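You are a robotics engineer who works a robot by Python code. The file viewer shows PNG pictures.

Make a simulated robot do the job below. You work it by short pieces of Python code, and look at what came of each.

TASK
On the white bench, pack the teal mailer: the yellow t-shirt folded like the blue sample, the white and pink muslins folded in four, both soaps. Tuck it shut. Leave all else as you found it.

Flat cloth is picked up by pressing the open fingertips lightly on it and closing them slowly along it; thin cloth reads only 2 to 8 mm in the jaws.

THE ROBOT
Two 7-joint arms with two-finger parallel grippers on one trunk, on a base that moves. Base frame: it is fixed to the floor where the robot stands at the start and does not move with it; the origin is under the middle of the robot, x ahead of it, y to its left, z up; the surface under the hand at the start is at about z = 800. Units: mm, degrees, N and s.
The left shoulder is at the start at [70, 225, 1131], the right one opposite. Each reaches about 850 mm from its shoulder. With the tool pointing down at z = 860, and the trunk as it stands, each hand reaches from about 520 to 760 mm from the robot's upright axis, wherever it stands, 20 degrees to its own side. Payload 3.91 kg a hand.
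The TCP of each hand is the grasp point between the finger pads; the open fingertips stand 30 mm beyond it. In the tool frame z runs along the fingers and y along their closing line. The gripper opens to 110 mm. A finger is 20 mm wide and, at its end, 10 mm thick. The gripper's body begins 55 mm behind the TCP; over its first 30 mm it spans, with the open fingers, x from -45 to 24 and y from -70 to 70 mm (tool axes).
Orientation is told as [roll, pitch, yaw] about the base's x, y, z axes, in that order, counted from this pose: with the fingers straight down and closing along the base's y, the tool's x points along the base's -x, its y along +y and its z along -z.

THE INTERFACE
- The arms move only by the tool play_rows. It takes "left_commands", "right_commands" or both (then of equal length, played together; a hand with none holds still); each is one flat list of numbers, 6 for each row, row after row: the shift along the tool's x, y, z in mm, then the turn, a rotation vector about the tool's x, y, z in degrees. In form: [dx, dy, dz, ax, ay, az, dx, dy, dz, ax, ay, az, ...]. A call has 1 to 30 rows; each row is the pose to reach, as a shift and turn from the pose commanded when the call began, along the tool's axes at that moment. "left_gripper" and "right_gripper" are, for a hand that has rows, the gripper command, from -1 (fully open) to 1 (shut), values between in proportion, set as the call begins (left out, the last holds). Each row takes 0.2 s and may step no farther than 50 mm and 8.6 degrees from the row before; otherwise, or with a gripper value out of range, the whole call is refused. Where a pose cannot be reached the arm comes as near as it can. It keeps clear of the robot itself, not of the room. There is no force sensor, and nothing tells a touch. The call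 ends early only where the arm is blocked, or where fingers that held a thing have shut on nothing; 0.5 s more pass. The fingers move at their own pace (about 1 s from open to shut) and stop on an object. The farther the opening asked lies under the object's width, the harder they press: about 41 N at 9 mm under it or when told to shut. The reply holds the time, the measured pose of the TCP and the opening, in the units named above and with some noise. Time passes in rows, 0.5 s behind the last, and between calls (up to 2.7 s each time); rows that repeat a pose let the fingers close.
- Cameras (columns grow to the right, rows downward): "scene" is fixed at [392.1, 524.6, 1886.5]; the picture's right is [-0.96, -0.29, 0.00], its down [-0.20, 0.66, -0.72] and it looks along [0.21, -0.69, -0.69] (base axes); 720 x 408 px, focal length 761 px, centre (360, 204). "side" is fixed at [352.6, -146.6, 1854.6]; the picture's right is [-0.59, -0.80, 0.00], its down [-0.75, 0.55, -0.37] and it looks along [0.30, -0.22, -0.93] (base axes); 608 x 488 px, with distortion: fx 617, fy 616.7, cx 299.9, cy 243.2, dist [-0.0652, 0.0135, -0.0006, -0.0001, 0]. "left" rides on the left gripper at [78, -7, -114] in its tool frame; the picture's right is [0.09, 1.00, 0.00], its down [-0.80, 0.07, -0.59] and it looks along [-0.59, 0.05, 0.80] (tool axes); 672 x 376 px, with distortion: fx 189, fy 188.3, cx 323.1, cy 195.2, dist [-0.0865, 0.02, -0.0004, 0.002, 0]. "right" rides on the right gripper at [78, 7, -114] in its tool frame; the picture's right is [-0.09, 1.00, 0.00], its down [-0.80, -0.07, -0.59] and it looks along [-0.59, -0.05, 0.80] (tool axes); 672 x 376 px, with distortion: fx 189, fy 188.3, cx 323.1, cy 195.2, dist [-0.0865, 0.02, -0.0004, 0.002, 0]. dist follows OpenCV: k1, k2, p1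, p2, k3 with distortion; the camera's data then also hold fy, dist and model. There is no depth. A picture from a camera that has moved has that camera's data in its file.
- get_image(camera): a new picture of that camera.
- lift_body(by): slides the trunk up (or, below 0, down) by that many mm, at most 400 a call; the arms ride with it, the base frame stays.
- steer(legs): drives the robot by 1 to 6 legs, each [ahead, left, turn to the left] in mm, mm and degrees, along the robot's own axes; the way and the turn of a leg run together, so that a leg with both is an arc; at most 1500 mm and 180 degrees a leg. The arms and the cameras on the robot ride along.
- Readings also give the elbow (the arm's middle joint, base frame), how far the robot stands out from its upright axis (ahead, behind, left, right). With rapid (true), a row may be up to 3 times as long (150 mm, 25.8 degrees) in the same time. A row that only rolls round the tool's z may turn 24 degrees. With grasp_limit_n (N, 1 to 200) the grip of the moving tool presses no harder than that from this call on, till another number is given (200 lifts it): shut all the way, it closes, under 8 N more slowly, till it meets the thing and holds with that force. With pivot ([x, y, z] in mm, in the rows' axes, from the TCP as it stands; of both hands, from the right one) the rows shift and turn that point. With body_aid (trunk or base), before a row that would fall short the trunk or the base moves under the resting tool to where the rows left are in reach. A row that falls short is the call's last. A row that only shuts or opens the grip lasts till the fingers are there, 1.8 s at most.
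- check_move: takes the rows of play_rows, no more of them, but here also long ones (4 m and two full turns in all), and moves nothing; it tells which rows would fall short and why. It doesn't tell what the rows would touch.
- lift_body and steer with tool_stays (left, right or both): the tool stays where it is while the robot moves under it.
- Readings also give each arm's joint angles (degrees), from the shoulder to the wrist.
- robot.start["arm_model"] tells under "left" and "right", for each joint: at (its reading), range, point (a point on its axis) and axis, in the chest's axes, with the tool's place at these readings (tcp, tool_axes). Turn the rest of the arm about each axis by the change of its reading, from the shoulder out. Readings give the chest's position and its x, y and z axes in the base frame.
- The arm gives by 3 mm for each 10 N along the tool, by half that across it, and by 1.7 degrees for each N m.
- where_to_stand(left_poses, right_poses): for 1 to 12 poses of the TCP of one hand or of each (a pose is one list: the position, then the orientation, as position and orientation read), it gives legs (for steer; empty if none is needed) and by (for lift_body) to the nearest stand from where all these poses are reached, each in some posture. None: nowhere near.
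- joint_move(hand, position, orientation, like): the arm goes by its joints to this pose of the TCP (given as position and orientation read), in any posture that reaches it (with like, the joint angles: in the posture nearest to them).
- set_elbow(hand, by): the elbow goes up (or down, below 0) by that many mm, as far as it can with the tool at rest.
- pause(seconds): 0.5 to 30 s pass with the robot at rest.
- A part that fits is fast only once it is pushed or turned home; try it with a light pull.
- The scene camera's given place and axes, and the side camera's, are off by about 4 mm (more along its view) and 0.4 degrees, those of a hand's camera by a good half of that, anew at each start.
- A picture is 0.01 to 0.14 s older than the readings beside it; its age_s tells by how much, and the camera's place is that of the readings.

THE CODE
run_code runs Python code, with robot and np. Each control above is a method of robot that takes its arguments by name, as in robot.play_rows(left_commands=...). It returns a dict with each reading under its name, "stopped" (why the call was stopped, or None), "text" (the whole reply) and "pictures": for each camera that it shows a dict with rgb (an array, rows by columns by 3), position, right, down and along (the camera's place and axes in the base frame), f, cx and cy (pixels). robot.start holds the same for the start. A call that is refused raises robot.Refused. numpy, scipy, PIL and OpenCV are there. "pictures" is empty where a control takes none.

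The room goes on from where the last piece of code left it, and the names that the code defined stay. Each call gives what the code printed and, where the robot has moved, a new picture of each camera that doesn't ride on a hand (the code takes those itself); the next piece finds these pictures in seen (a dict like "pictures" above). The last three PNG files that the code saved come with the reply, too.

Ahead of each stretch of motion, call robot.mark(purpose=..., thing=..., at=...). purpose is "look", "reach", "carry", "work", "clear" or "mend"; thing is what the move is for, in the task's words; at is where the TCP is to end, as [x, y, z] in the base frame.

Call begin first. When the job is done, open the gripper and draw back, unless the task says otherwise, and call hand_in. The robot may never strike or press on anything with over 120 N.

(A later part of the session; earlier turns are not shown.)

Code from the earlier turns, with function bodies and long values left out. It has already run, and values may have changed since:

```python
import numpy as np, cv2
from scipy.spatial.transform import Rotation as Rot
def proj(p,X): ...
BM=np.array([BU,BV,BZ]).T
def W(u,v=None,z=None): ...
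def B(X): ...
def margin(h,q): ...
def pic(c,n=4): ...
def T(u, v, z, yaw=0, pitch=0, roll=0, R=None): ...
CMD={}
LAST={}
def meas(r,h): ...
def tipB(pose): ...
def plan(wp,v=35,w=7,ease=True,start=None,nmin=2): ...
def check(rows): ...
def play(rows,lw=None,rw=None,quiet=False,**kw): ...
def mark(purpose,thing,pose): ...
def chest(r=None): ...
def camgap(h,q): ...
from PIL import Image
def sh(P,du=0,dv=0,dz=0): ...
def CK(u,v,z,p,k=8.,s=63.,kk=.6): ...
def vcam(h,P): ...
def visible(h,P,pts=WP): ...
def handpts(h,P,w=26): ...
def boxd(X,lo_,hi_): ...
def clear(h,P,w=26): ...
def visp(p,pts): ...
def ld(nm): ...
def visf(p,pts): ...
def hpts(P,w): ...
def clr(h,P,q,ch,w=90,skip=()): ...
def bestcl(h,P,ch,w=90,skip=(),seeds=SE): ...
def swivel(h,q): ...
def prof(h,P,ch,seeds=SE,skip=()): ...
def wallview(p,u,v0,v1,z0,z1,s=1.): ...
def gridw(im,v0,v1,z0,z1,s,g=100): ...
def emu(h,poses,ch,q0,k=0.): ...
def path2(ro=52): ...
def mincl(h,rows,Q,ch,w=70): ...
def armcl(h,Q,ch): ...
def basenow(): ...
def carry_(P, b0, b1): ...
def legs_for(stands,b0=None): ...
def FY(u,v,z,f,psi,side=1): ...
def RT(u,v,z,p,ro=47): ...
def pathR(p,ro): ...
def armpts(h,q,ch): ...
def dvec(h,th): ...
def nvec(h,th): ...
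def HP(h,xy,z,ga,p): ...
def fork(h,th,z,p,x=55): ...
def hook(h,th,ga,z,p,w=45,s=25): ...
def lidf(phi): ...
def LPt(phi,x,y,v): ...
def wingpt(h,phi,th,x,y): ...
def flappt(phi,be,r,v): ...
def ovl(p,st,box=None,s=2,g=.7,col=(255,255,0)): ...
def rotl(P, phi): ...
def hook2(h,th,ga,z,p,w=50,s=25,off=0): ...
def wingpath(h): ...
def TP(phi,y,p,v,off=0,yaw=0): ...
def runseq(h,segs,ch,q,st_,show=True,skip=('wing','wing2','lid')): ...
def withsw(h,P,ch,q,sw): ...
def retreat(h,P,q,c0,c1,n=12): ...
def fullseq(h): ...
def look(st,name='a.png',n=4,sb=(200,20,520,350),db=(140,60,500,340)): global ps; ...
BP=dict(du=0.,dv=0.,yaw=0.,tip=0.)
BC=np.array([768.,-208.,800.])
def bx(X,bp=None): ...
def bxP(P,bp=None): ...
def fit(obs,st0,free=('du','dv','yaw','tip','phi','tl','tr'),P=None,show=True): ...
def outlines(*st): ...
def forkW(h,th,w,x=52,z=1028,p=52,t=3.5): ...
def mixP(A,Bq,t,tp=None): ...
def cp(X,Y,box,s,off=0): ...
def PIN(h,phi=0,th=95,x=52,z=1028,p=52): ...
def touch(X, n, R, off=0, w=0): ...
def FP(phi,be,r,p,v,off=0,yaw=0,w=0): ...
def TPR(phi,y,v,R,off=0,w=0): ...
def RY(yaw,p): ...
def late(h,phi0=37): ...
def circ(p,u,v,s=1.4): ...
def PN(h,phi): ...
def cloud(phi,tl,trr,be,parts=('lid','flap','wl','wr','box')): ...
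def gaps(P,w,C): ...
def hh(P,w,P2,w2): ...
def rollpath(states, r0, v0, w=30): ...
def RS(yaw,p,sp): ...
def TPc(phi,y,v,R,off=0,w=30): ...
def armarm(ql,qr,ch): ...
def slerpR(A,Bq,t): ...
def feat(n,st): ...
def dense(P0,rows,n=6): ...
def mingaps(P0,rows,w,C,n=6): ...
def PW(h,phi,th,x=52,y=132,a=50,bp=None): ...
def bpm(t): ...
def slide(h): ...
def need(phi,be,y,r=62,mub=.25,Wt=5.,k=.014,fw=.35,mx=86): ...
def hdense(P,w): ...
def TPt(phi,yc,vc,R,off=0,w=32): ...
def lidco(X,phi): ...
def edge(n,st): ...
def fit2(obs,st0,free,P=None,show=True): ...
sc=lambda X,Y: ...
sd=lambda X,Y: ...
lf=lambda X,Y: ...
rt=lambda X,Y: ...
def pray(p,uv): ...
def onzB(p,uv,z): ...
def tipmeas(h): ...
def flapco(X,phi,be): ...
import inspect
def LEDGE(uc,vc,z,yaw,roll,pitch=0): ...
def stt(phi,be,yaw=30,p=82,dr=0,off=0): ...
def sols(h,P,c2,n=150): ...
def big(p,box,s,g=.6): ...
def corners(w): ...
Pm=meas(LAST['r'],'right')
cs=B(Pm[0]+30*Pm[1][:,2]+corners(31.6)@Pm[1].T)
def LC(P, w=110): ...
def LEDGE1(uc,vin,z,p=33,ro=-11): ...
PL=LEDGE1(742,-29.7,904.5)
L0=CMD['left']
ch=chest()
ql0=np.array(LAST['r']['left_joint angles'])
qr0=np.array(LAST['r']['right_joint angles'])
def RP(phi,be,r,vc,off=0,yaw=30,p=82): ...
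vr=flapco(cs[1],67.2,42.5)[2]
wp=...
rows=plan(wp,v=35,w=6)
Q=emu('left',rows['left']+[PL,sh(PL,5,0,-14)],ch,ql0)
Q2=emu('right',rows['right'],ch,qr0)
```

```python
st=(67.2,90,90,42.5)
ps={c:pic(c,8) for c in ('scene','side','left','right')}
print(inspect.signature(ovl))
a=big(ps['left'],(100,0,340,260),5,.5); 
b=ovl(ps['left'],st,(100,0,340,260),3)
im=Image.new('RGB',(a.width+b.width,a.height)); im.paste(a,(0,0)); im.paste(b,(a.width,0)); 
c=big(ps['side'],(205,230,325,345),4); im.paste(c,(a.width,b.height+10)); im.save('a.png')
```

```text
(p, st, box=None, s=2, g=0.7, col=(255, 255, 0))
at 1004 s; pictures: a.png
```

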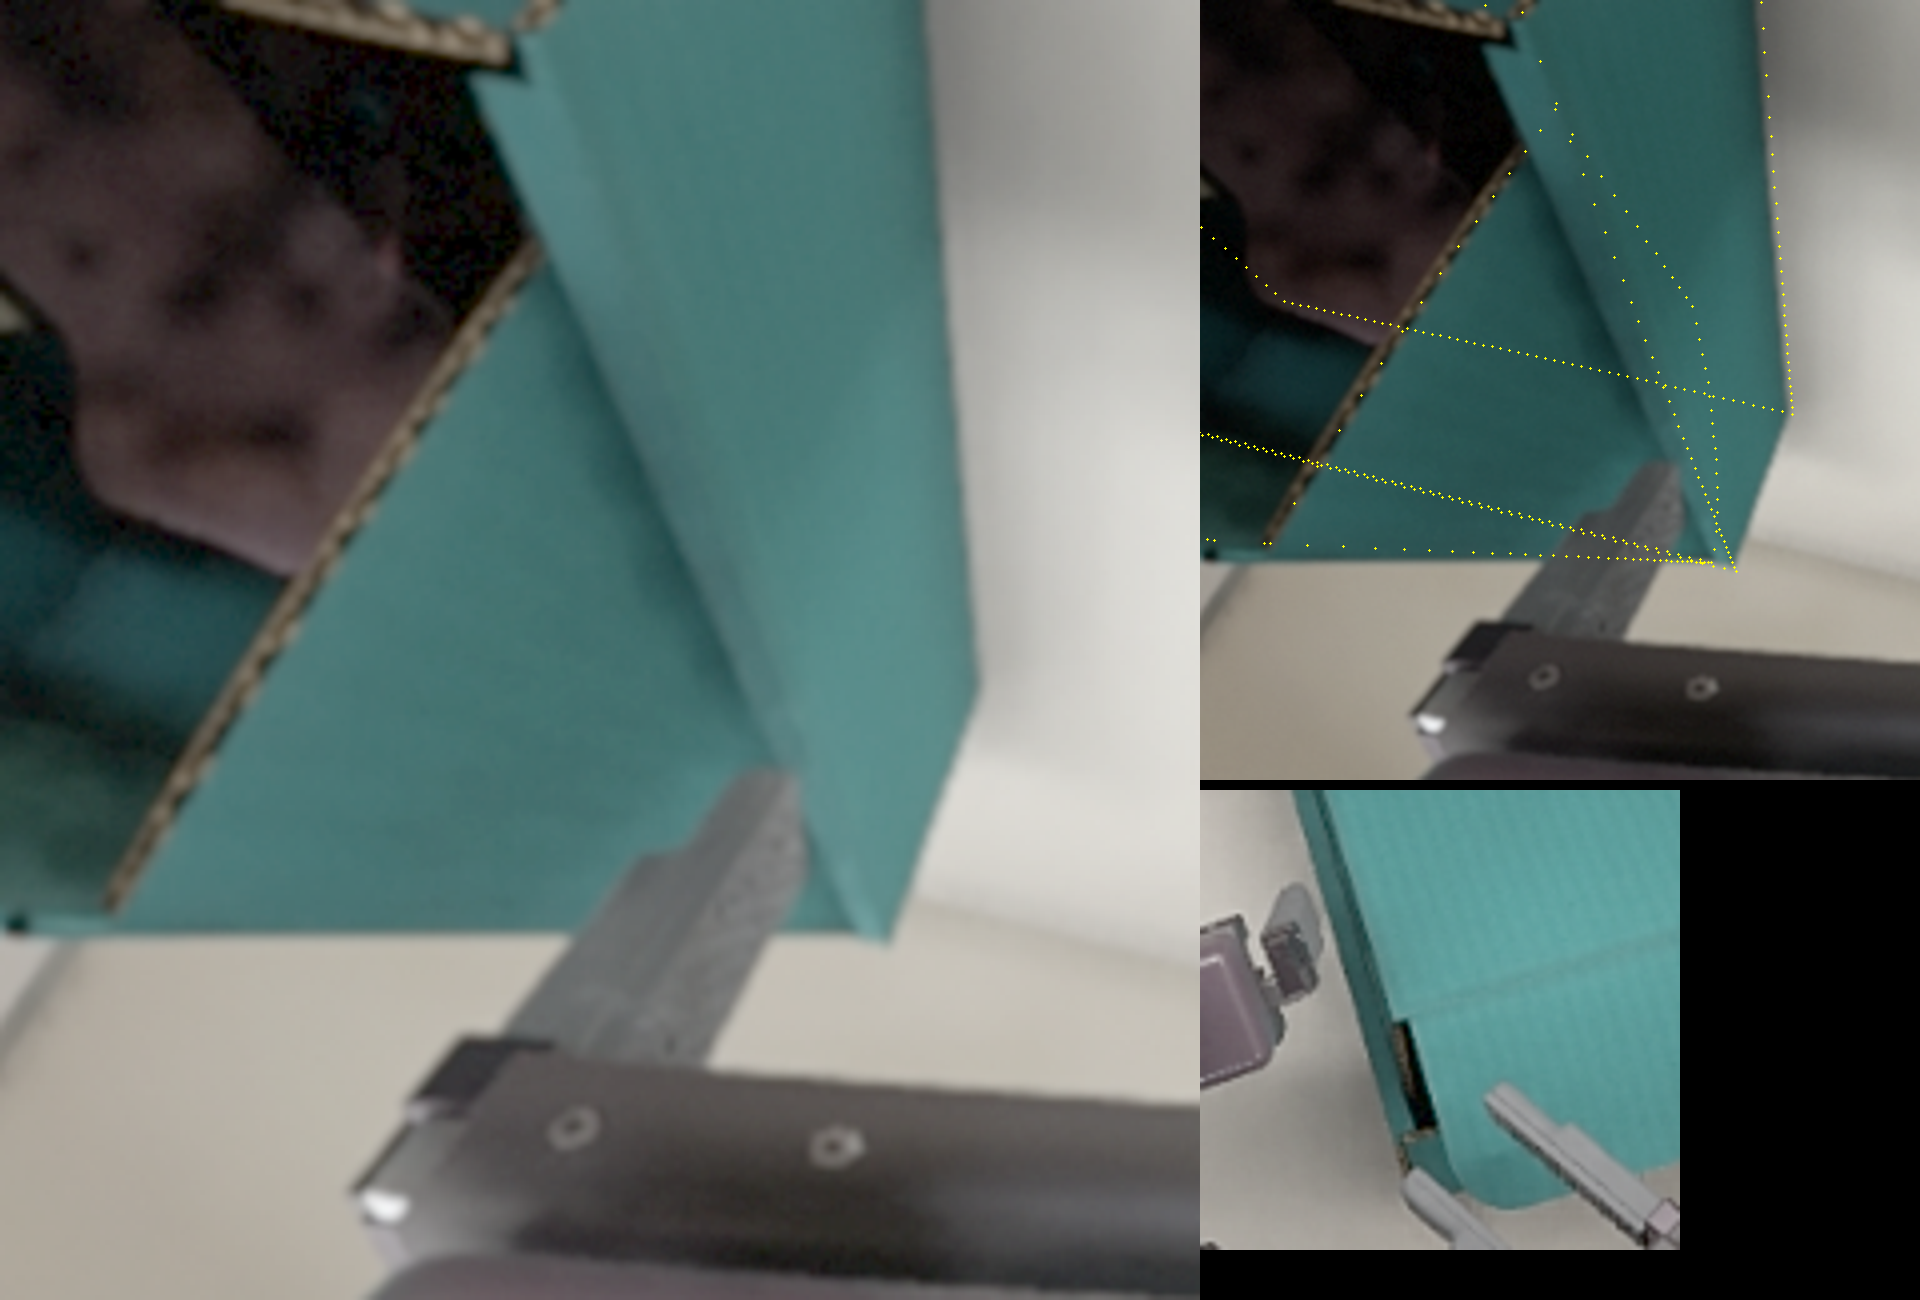

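```python
p=ps['left']; bxx=(100,0,340,260)
def toBox(X): return Rot.from_euler('z',-BP['yaw'],degrees=True).apply(np.array(X)-[BP['du'],BP['dv'],0]-BC)+BC
for nm,xy in (('in',(470,72)),('in',(600,372)),('in',(740,690)),('in',(855,930)),('out',(535,35)),('out',(635,310)),('out',(885,943)),('wall',(505,45)),('wall',(300,10))):
    print(nm,toBox(onzB(p,cp(*xy,bxx,5),904.5)).round(1))
for xy in ((922,0),(945,300),(980,680)): print('bot',toBox(onzB(p,cp(*xy,bxx,5),800)).round(1))
Pm=meas(LAST['r'],'left')
im=big(p,(190,130,300,260),10,.5); from PIL import ImageDraw
d=ImageDraw.Draw(im)
for y in (-55,-65):
    for x,z in [(10*np.sin(a),20+10*np.cos(a)) for a in np.linspace(-1.57,1.57,9)]+[(10,30),(-10,30),(10,0),(10,-30),(10,-55)]:
        uv=np.array(proj(p,Pm[0]+Pm[1]@np.array([x,y,z]))).ravel(); X=(uv[0]+.5-190)*10; Y=(uv[1]+.5-130)*10
        d.ellipse((X-3,Y-3,X+3,Y+3),fill=(255,255,0) if y==-55 else (255,0,0))
im.save('a.png')
print(toBox(LC(Pm)[0]).round(1),toBox(LC(Pm)[1]).round(1))
```

```text
in [658.1 -42.5 904.5]
in [690.2 -43.  904.5]
in [756.6 -43.9 904.5]
in [872.9 -43.2 904.5]
out [654.  -33.3 904.5]
out [680.4 -34.1 904.5]
out [877.7 -34.4 904.5]
wall [655.2 -37.1 904.5]
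wall [656.  -58.7 904.5]
bot [690.4 -34.9 800. ]
bot [744.2 -35.5 800. ]
bot [879.6 -35.4 800. ]
[741.3 -20.  926.7] [741.3 -29.8 928.6]
at 1004 s; pictures: a.png
```

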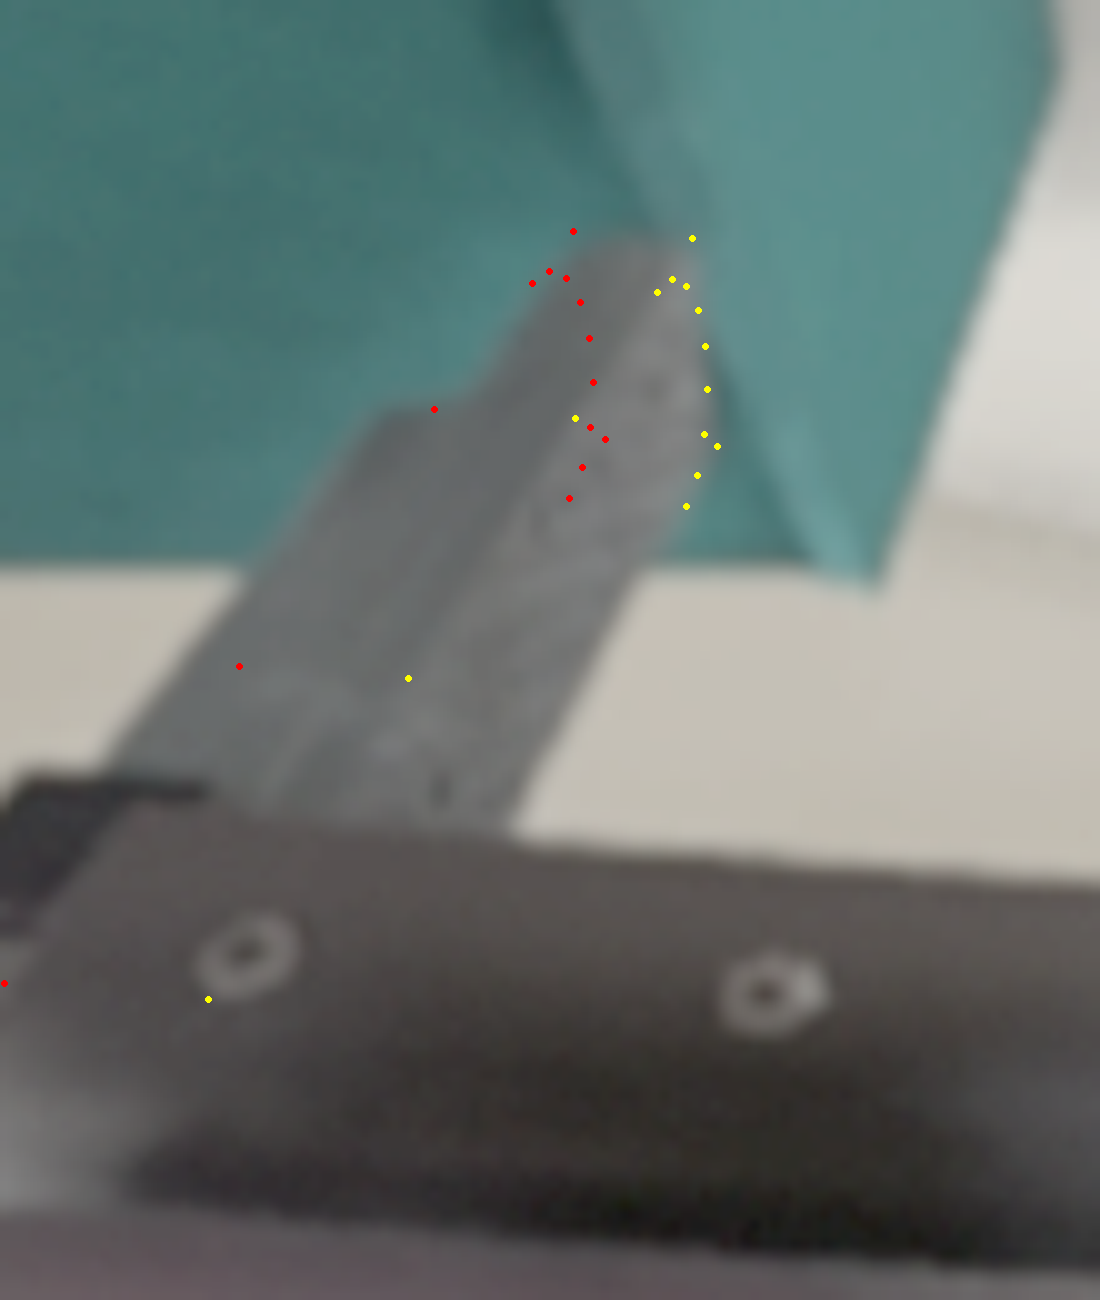

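```python
def loadcmd(P,Xc,F,ka=.3,kc=.15,kr=1.7):
    # command that leaves the hand at P when the bench-frame force F acts on it at Xc
    a=B(P[1][:,2]); F=np.array(F,float); d=ka*(F@a)*a+kc*(F-(F@a)*a)
    M=np.cross(np.array(Xc)-B(P[0]),F)/1000
    return (P[0]-W(*d),Rot.from_rotvec(-np.radians(kr)*W(*M)).as_matrix()@P[1])
PL=LEDGE1(742,-32.8,904.5,p=33,ro=-10); XC=LC(PL)[0]
P1=loadcmd(PL,XC,(0,0,20))
print(tipB(PL).round(1),LC(PL).round(1),LC(P1).round(1))
wp={'left':[sh(PL,0,2.5,9),sh(PL,0,0,1),P1],'right':[RP(64,42.5,56,-74),RP(66,42.5,56,-74,off=1),RP(67.2,42.5,56,-74,off=2)]}
rows=plan(wp,v=8,w=3); print(len(rows['left']),check(rows))
for a,b in zip(rows['left'],rows['right']): print(toBox(LC(a)[0]).round(1),tipB(b).round())
mark('work','teal mailer: hold it down by the side wall',PL)
r=play(rows)
Pm=meas(r,'left'); print('corner',toBox(LC(Pm)[0]).round(1),'tcp defl',B(Pm[0]-P1[0]).round(1),'rot',B(Rot.from_matrix(Pm[1]@P1[1].T).as_rotvec(degrees=True)).round(2))
look((67.2,90,90,42.5),sb=(240,60,560,390),db=(160,110,520,390))
```

```text
[738.   31.1 900.5] [[730.1 -24.  904.6]
 [730.1 -33.9 906.4]] [[731.3 -23.6 897.5]
 [731.4 -33.5 898.9]]
6 every row is in reach
[741.9 -22.5 924.9] [ 606.  -44. 1010.]
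[741.9 -26.8 919.7] [ 604.  -44. 1005.]
[741.9 -30.2 914. ] [602. -44. 999.]
[741.8 -32.5 907.8] [600. -44. 992.]
[742.4 -32.7 900.8] [598. -44. 987.]
[743.1 -32.4 897.5] [597. -44. 986.]
t 1006.0 base [-59.9, -202.0, -19.2] chest z 1309.9
  left tip [738.7  32.1 900.2] err [-0.6  0.5  5. ] ang 1.2 w 109.8 q [84, 33, -114, 61, -30, -3, 125] el [ 337.  168. 1273.]
  right tip [596.4 -43.9 985.4] err [-0.7 -0.  -0.4] ang 0.1 w 31.6 q [63, 9, -117, 81, 44, -41, 68] el [ 345. -459. 1166.]
corner [742.1 -31.8 903.5] tcp defl [-0.7  1.   4.8] rot [-1.09 -0.35 -0.38]
at 1006 s; pictures: scene, side, a.png
```

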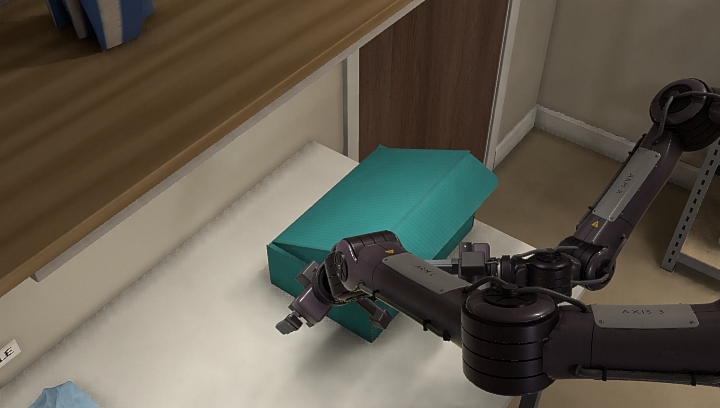

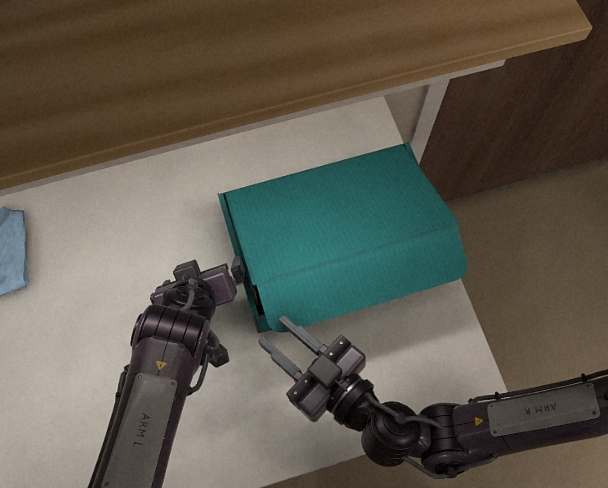

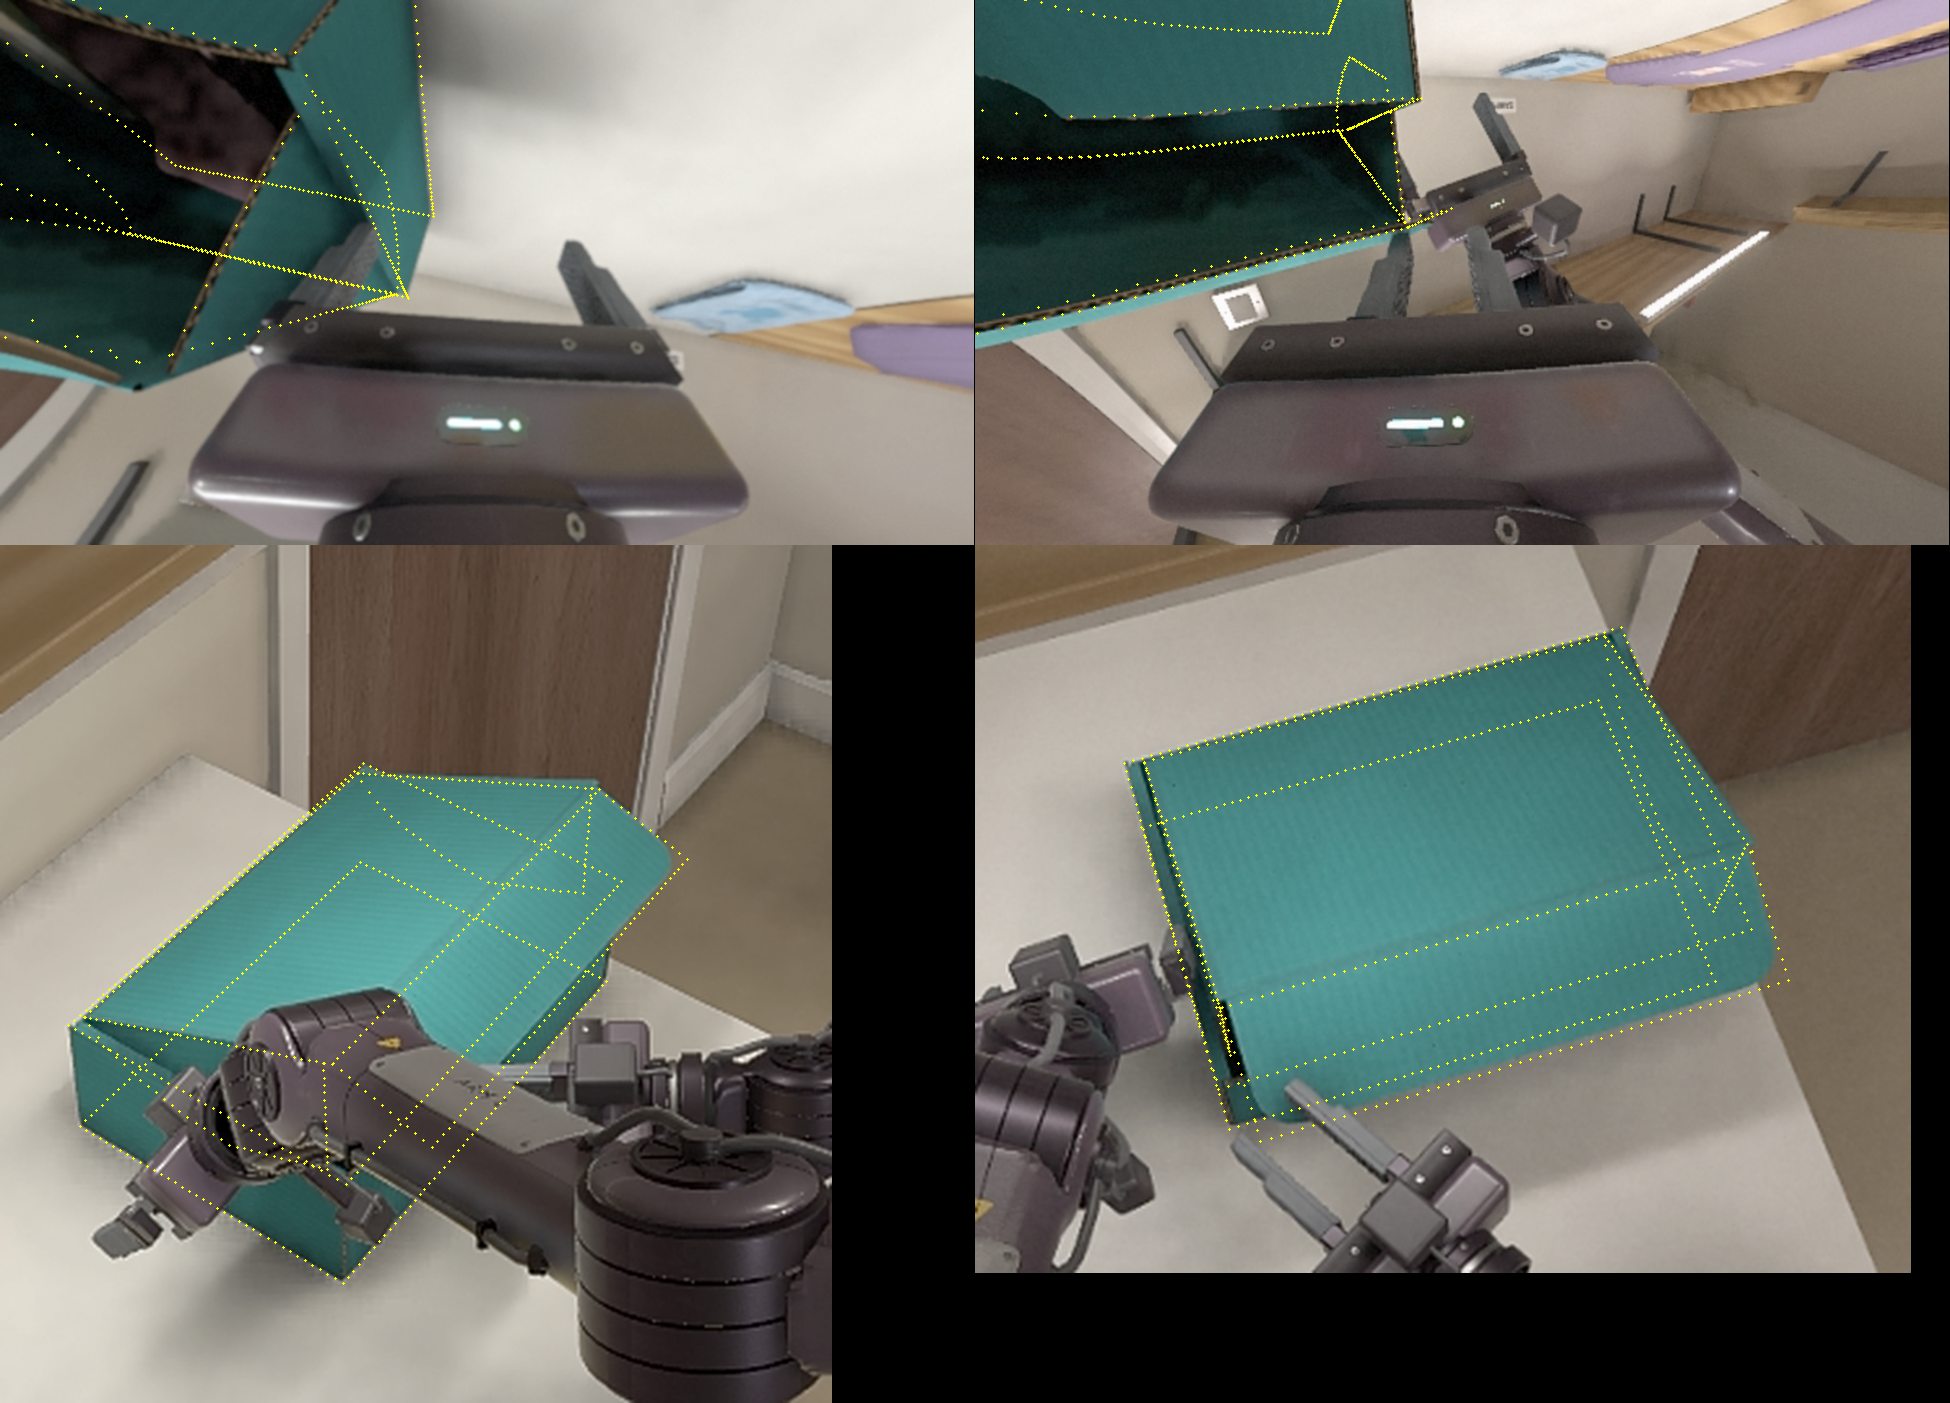

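```python
ps={c:pic(c,8) for c in ('scene','side','left','right')}
a=big(ps['left'],(170,90,310,250),6,.45); b=big(ps['right'],(200,40,400,220),5,.5)
im=Image.new('RGB',(a.width+b.width+10,max(a.height,b.height))); im.paste(a,(0,0)); im.paste(b,(a.width+10,0)); im.save('b.png')
look((66.2,90,90,42.5),sb=(240,60,560,390),db=(160,110,520,390))
```

```text
at 1006 s; pictures: b.png, a.png
```

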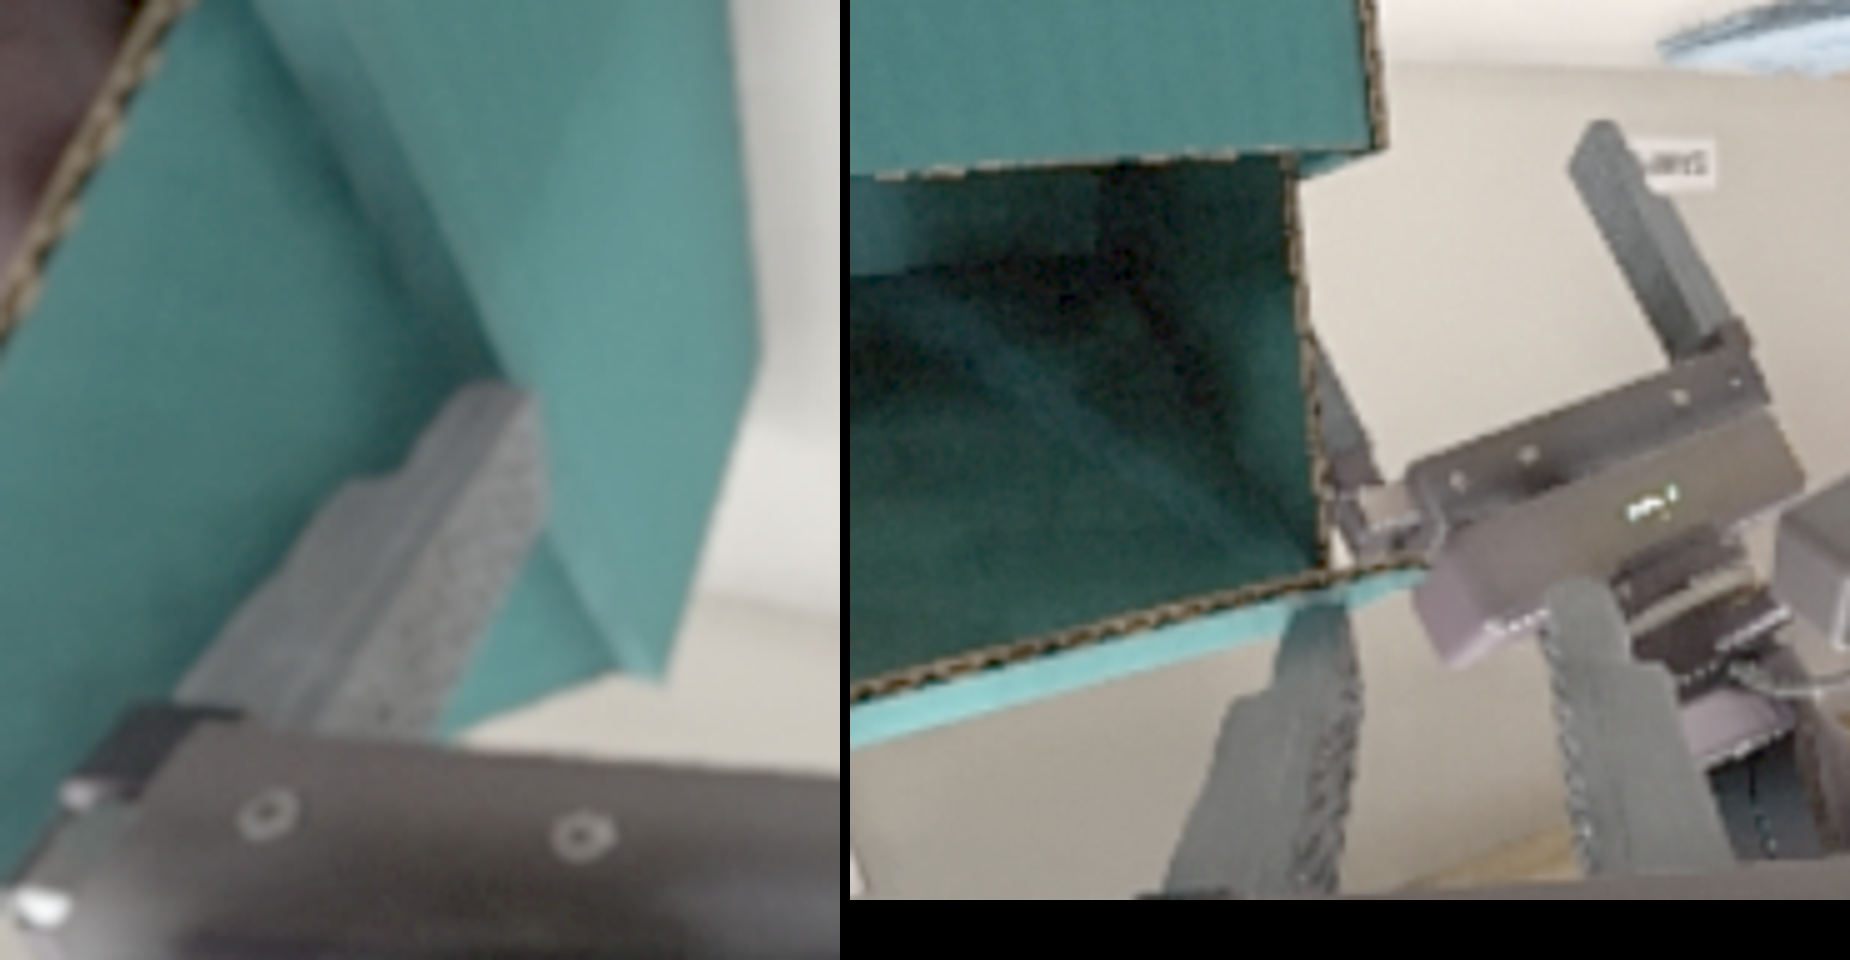

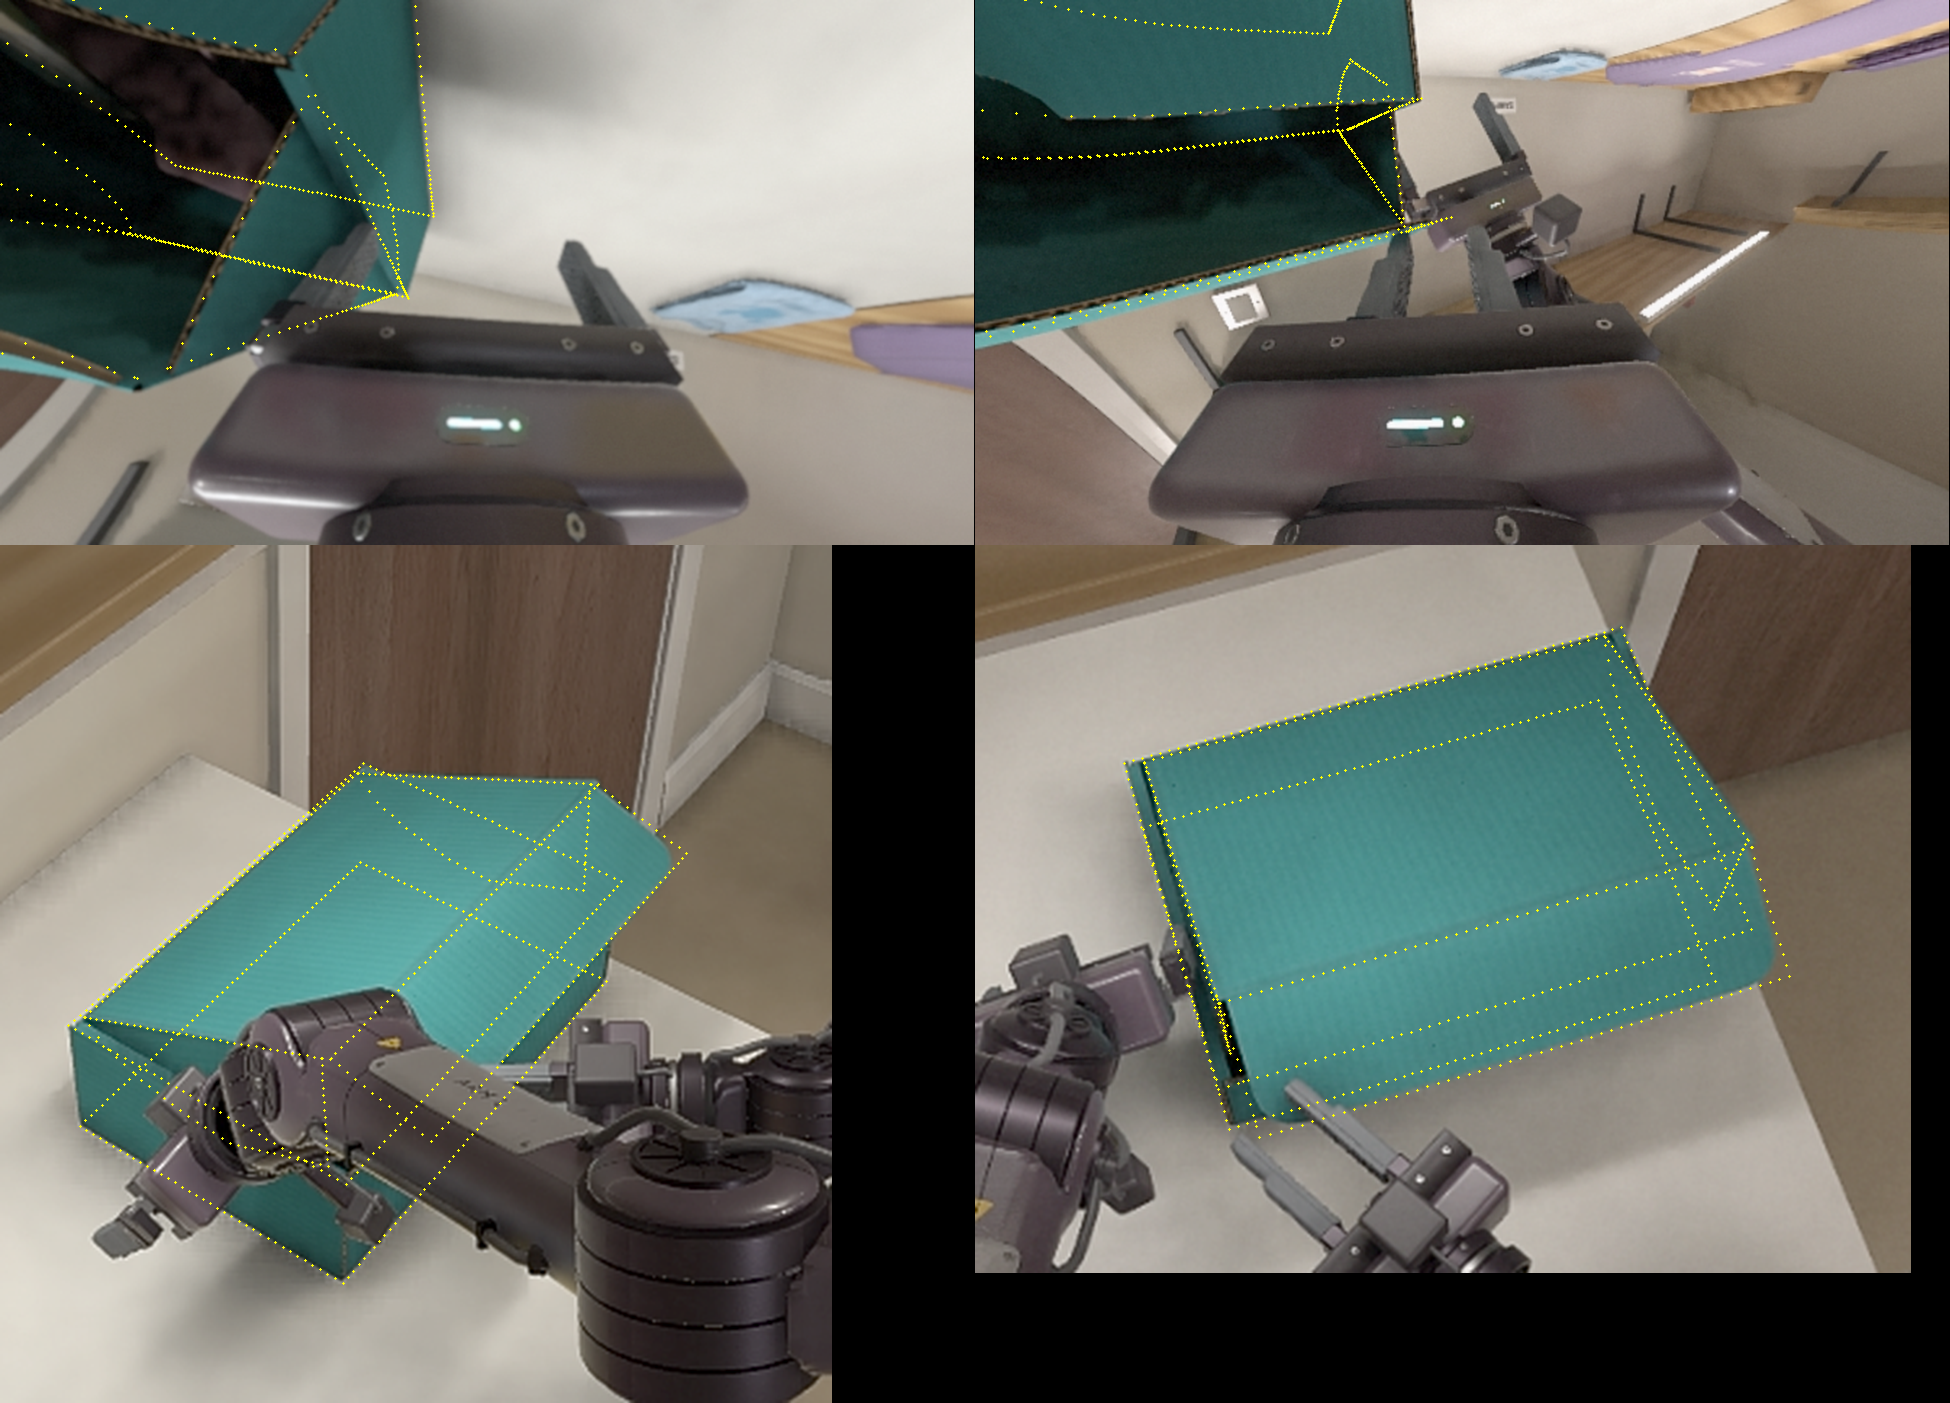

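```python
Pm=meas(LAST['r'],'right'); cs=B(Pm[0]+30*Pm[1][:,2]+corners(31.6)@Pm[1].T)
print([flapco(c,65.8,43.5).round(1).tolist() for c in cs])
P1=CMD['left']
P2=(P1[0]+W(.8,-.4,-5.7),Rot.from_rotvec(np.radians(W(1.3,.4,.4))).as_matrix()@P1[1])
def RPc(phi,be,r,vc=-74.,**k):
    N=max(0,be-43)*.014/(r/1000) if be<86 else be/2*.014/(r/1000)
    return sh(RP(phi,be,r,vc,off=-.8,**k),.27*N*abs(np.cos(np.radians(phi+be)))**.5,0,0)
r0=57.5
S=[(65.8,48),(65.7,58),(65.6,70),(65.5,82),(65.4,92)]
wp={'right':[RPc(f,b,r0) for f,b in S],'left':[(.5*(P1[0]+P2[0]),slerpR(P1[1],P2[1],.5)),P2,P2,P2,P2]}
rows=plan(wp,v=7,w=3); print(len(rows['left']),check(rows))
for a,b in zip(rows['left'],rows['right']): print(tipB(a).round(1),tipB(b).round(1))
print(min(hh(a,110,b,32) for a,b in zip(rows['left'],rows['right'])), gaps(rows['right'][-1],32,cloud(65.4,90,90,92,parts=('box',))))
mark('work','teal mailer: fold the tuck flap in',rows['right'][-1])
r=play(rows)
Pm=meas(r,'left'); print('corner',toBox(LC(Pm)[0]).round(1),'tcp defl',B(Pm[0]-P2[0]).round(1),'rot',B(Rot.from_matrix(Pm[1]@P2[1].T).as_rotvec(degrees=True)).round(2))
look((65.4,90,90,92),sb=(240,60,560,390),db=(160,110,520,390))
```

```text
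[[84.3, 8.0, -30.9], [60.9, -0.2, -73.9], [75.5, 25.9, -29.5], [52.1, 17.7, -72.5]]
9 every row is in reach
[739.5  31.7 893.3] [599.1 -43.8 984.8]
[739.8  31.9 890.5] [602.8 -43.8 980.5]
[739.9  31.9 889.3] [606.2 -43.8 974.7]
[739.9  31.9 889.3] [610.5 -43.8 969.7]
[739.9  31.9 889.3] [615.3 -43.7 965.3]
[739.9  31.9 889.3] [620.5 -43.7 961.3]
[739.9  31.9 889.3] [626.1 -43.7 958. ]
[739.9  31.9 889.3] [631.5 -43.6 955.4]
[739.9  31.9 889.3] [633.6 -43.6 954.6]
30 {'fing': (40.3, 'box'), 'body': (61.8, 'box'), 'cam': (113.1, 'box')}
t 1008.1 base [-59.9, -202.0, -19.2] chest z 1310.0
  left tip [740.8  31.3 900.3] err [ 0.9 -0.6 11. ] ang 2.1 w 110.0 q [83, 32, -114, 59, -31, -2, 125] el [ 340.  162. 1271.]
  right tip [630.8 -43.5 954.2] err [-2.7  0.1 -0.5] ang 0.3 w 31.3 q [60, 5, -116, 68, 39, -34, 74] el [ 339. -441. 1153.]
corner [744.8 -32.7 903.2] tcp defl [ 0.7  0.3 10.7] rot [-1.99 -0.51 -0.2 ]
at 1008 s; pictures: scene, side, a.png
```

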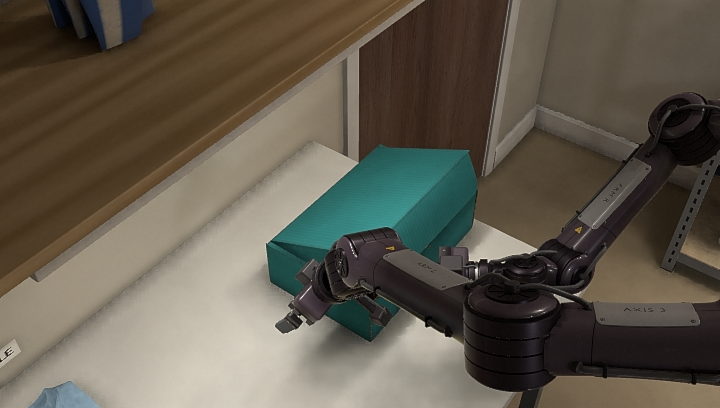

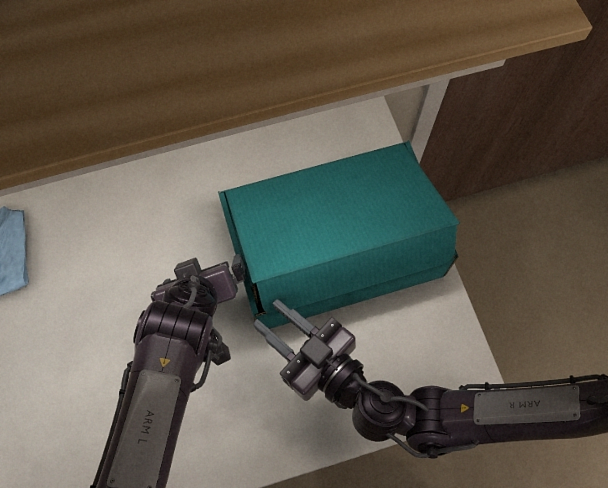

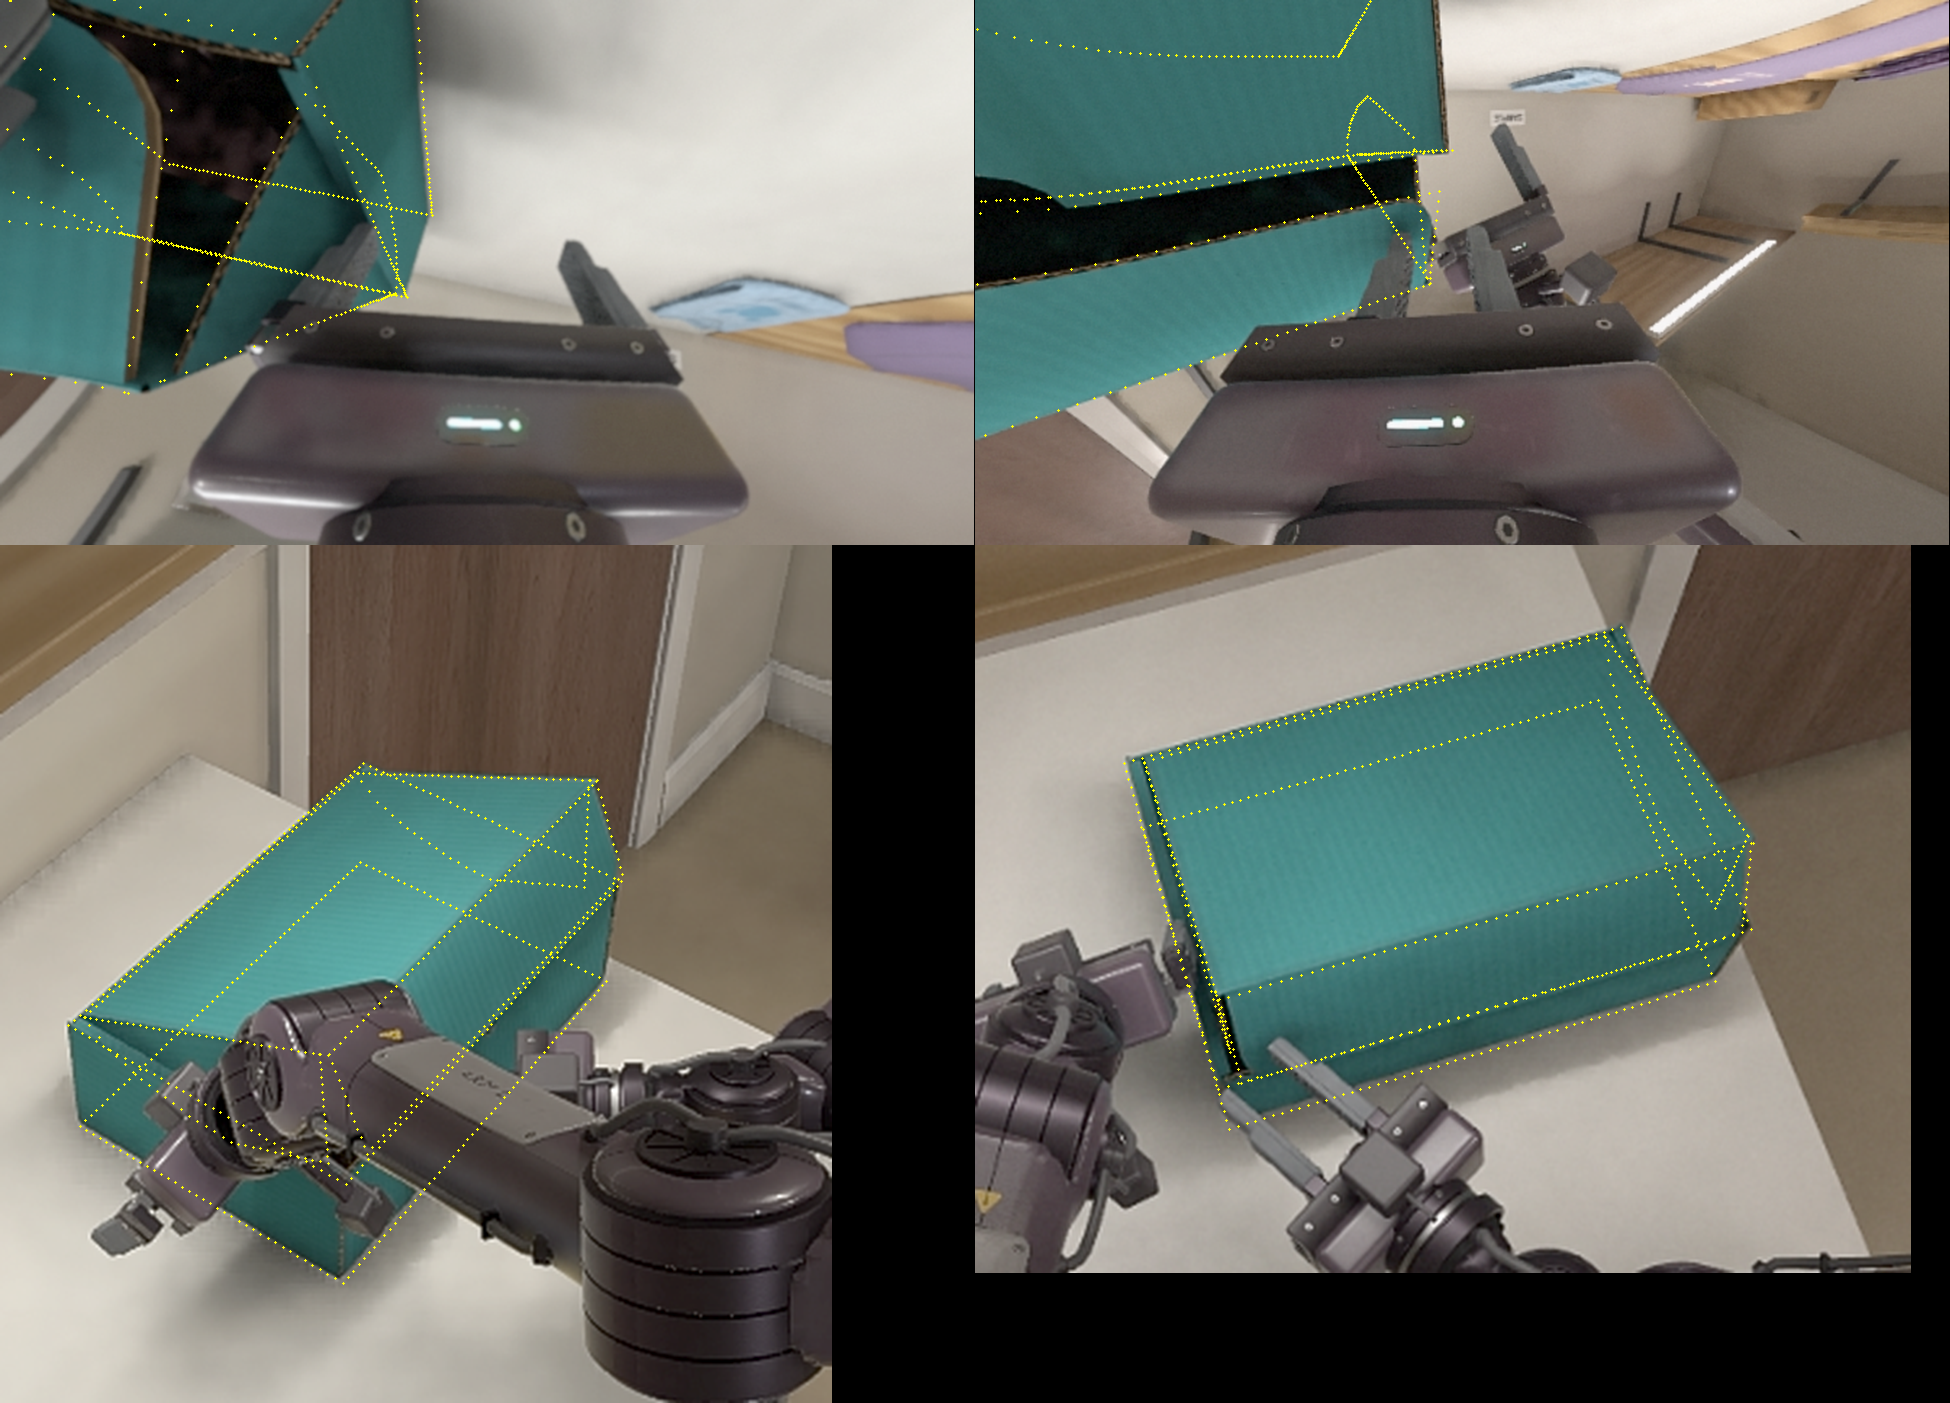

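```python
ps={c:pic(c,8) for c in ('scene','side','left','right')}
a=big(ps['left'],(0,0,320,290),3,.5); b=big(ps['right'],(0,0,340,310),3,.5)
c=big(ps['side'],(205,130,475,340),4); d=big(ps['scene'],(255,135,490,350),4)
im=Image.new('RGB',(2000,1800)); im.paste(a,(0,0)); im.paste(b,(980,0)); im.paste(d,(0,940)); im.paste(c.crop((0,0,1040,840)),(960,940)); im.save('b.png')
```

```text
at 1008 s; pictures: b.png
```

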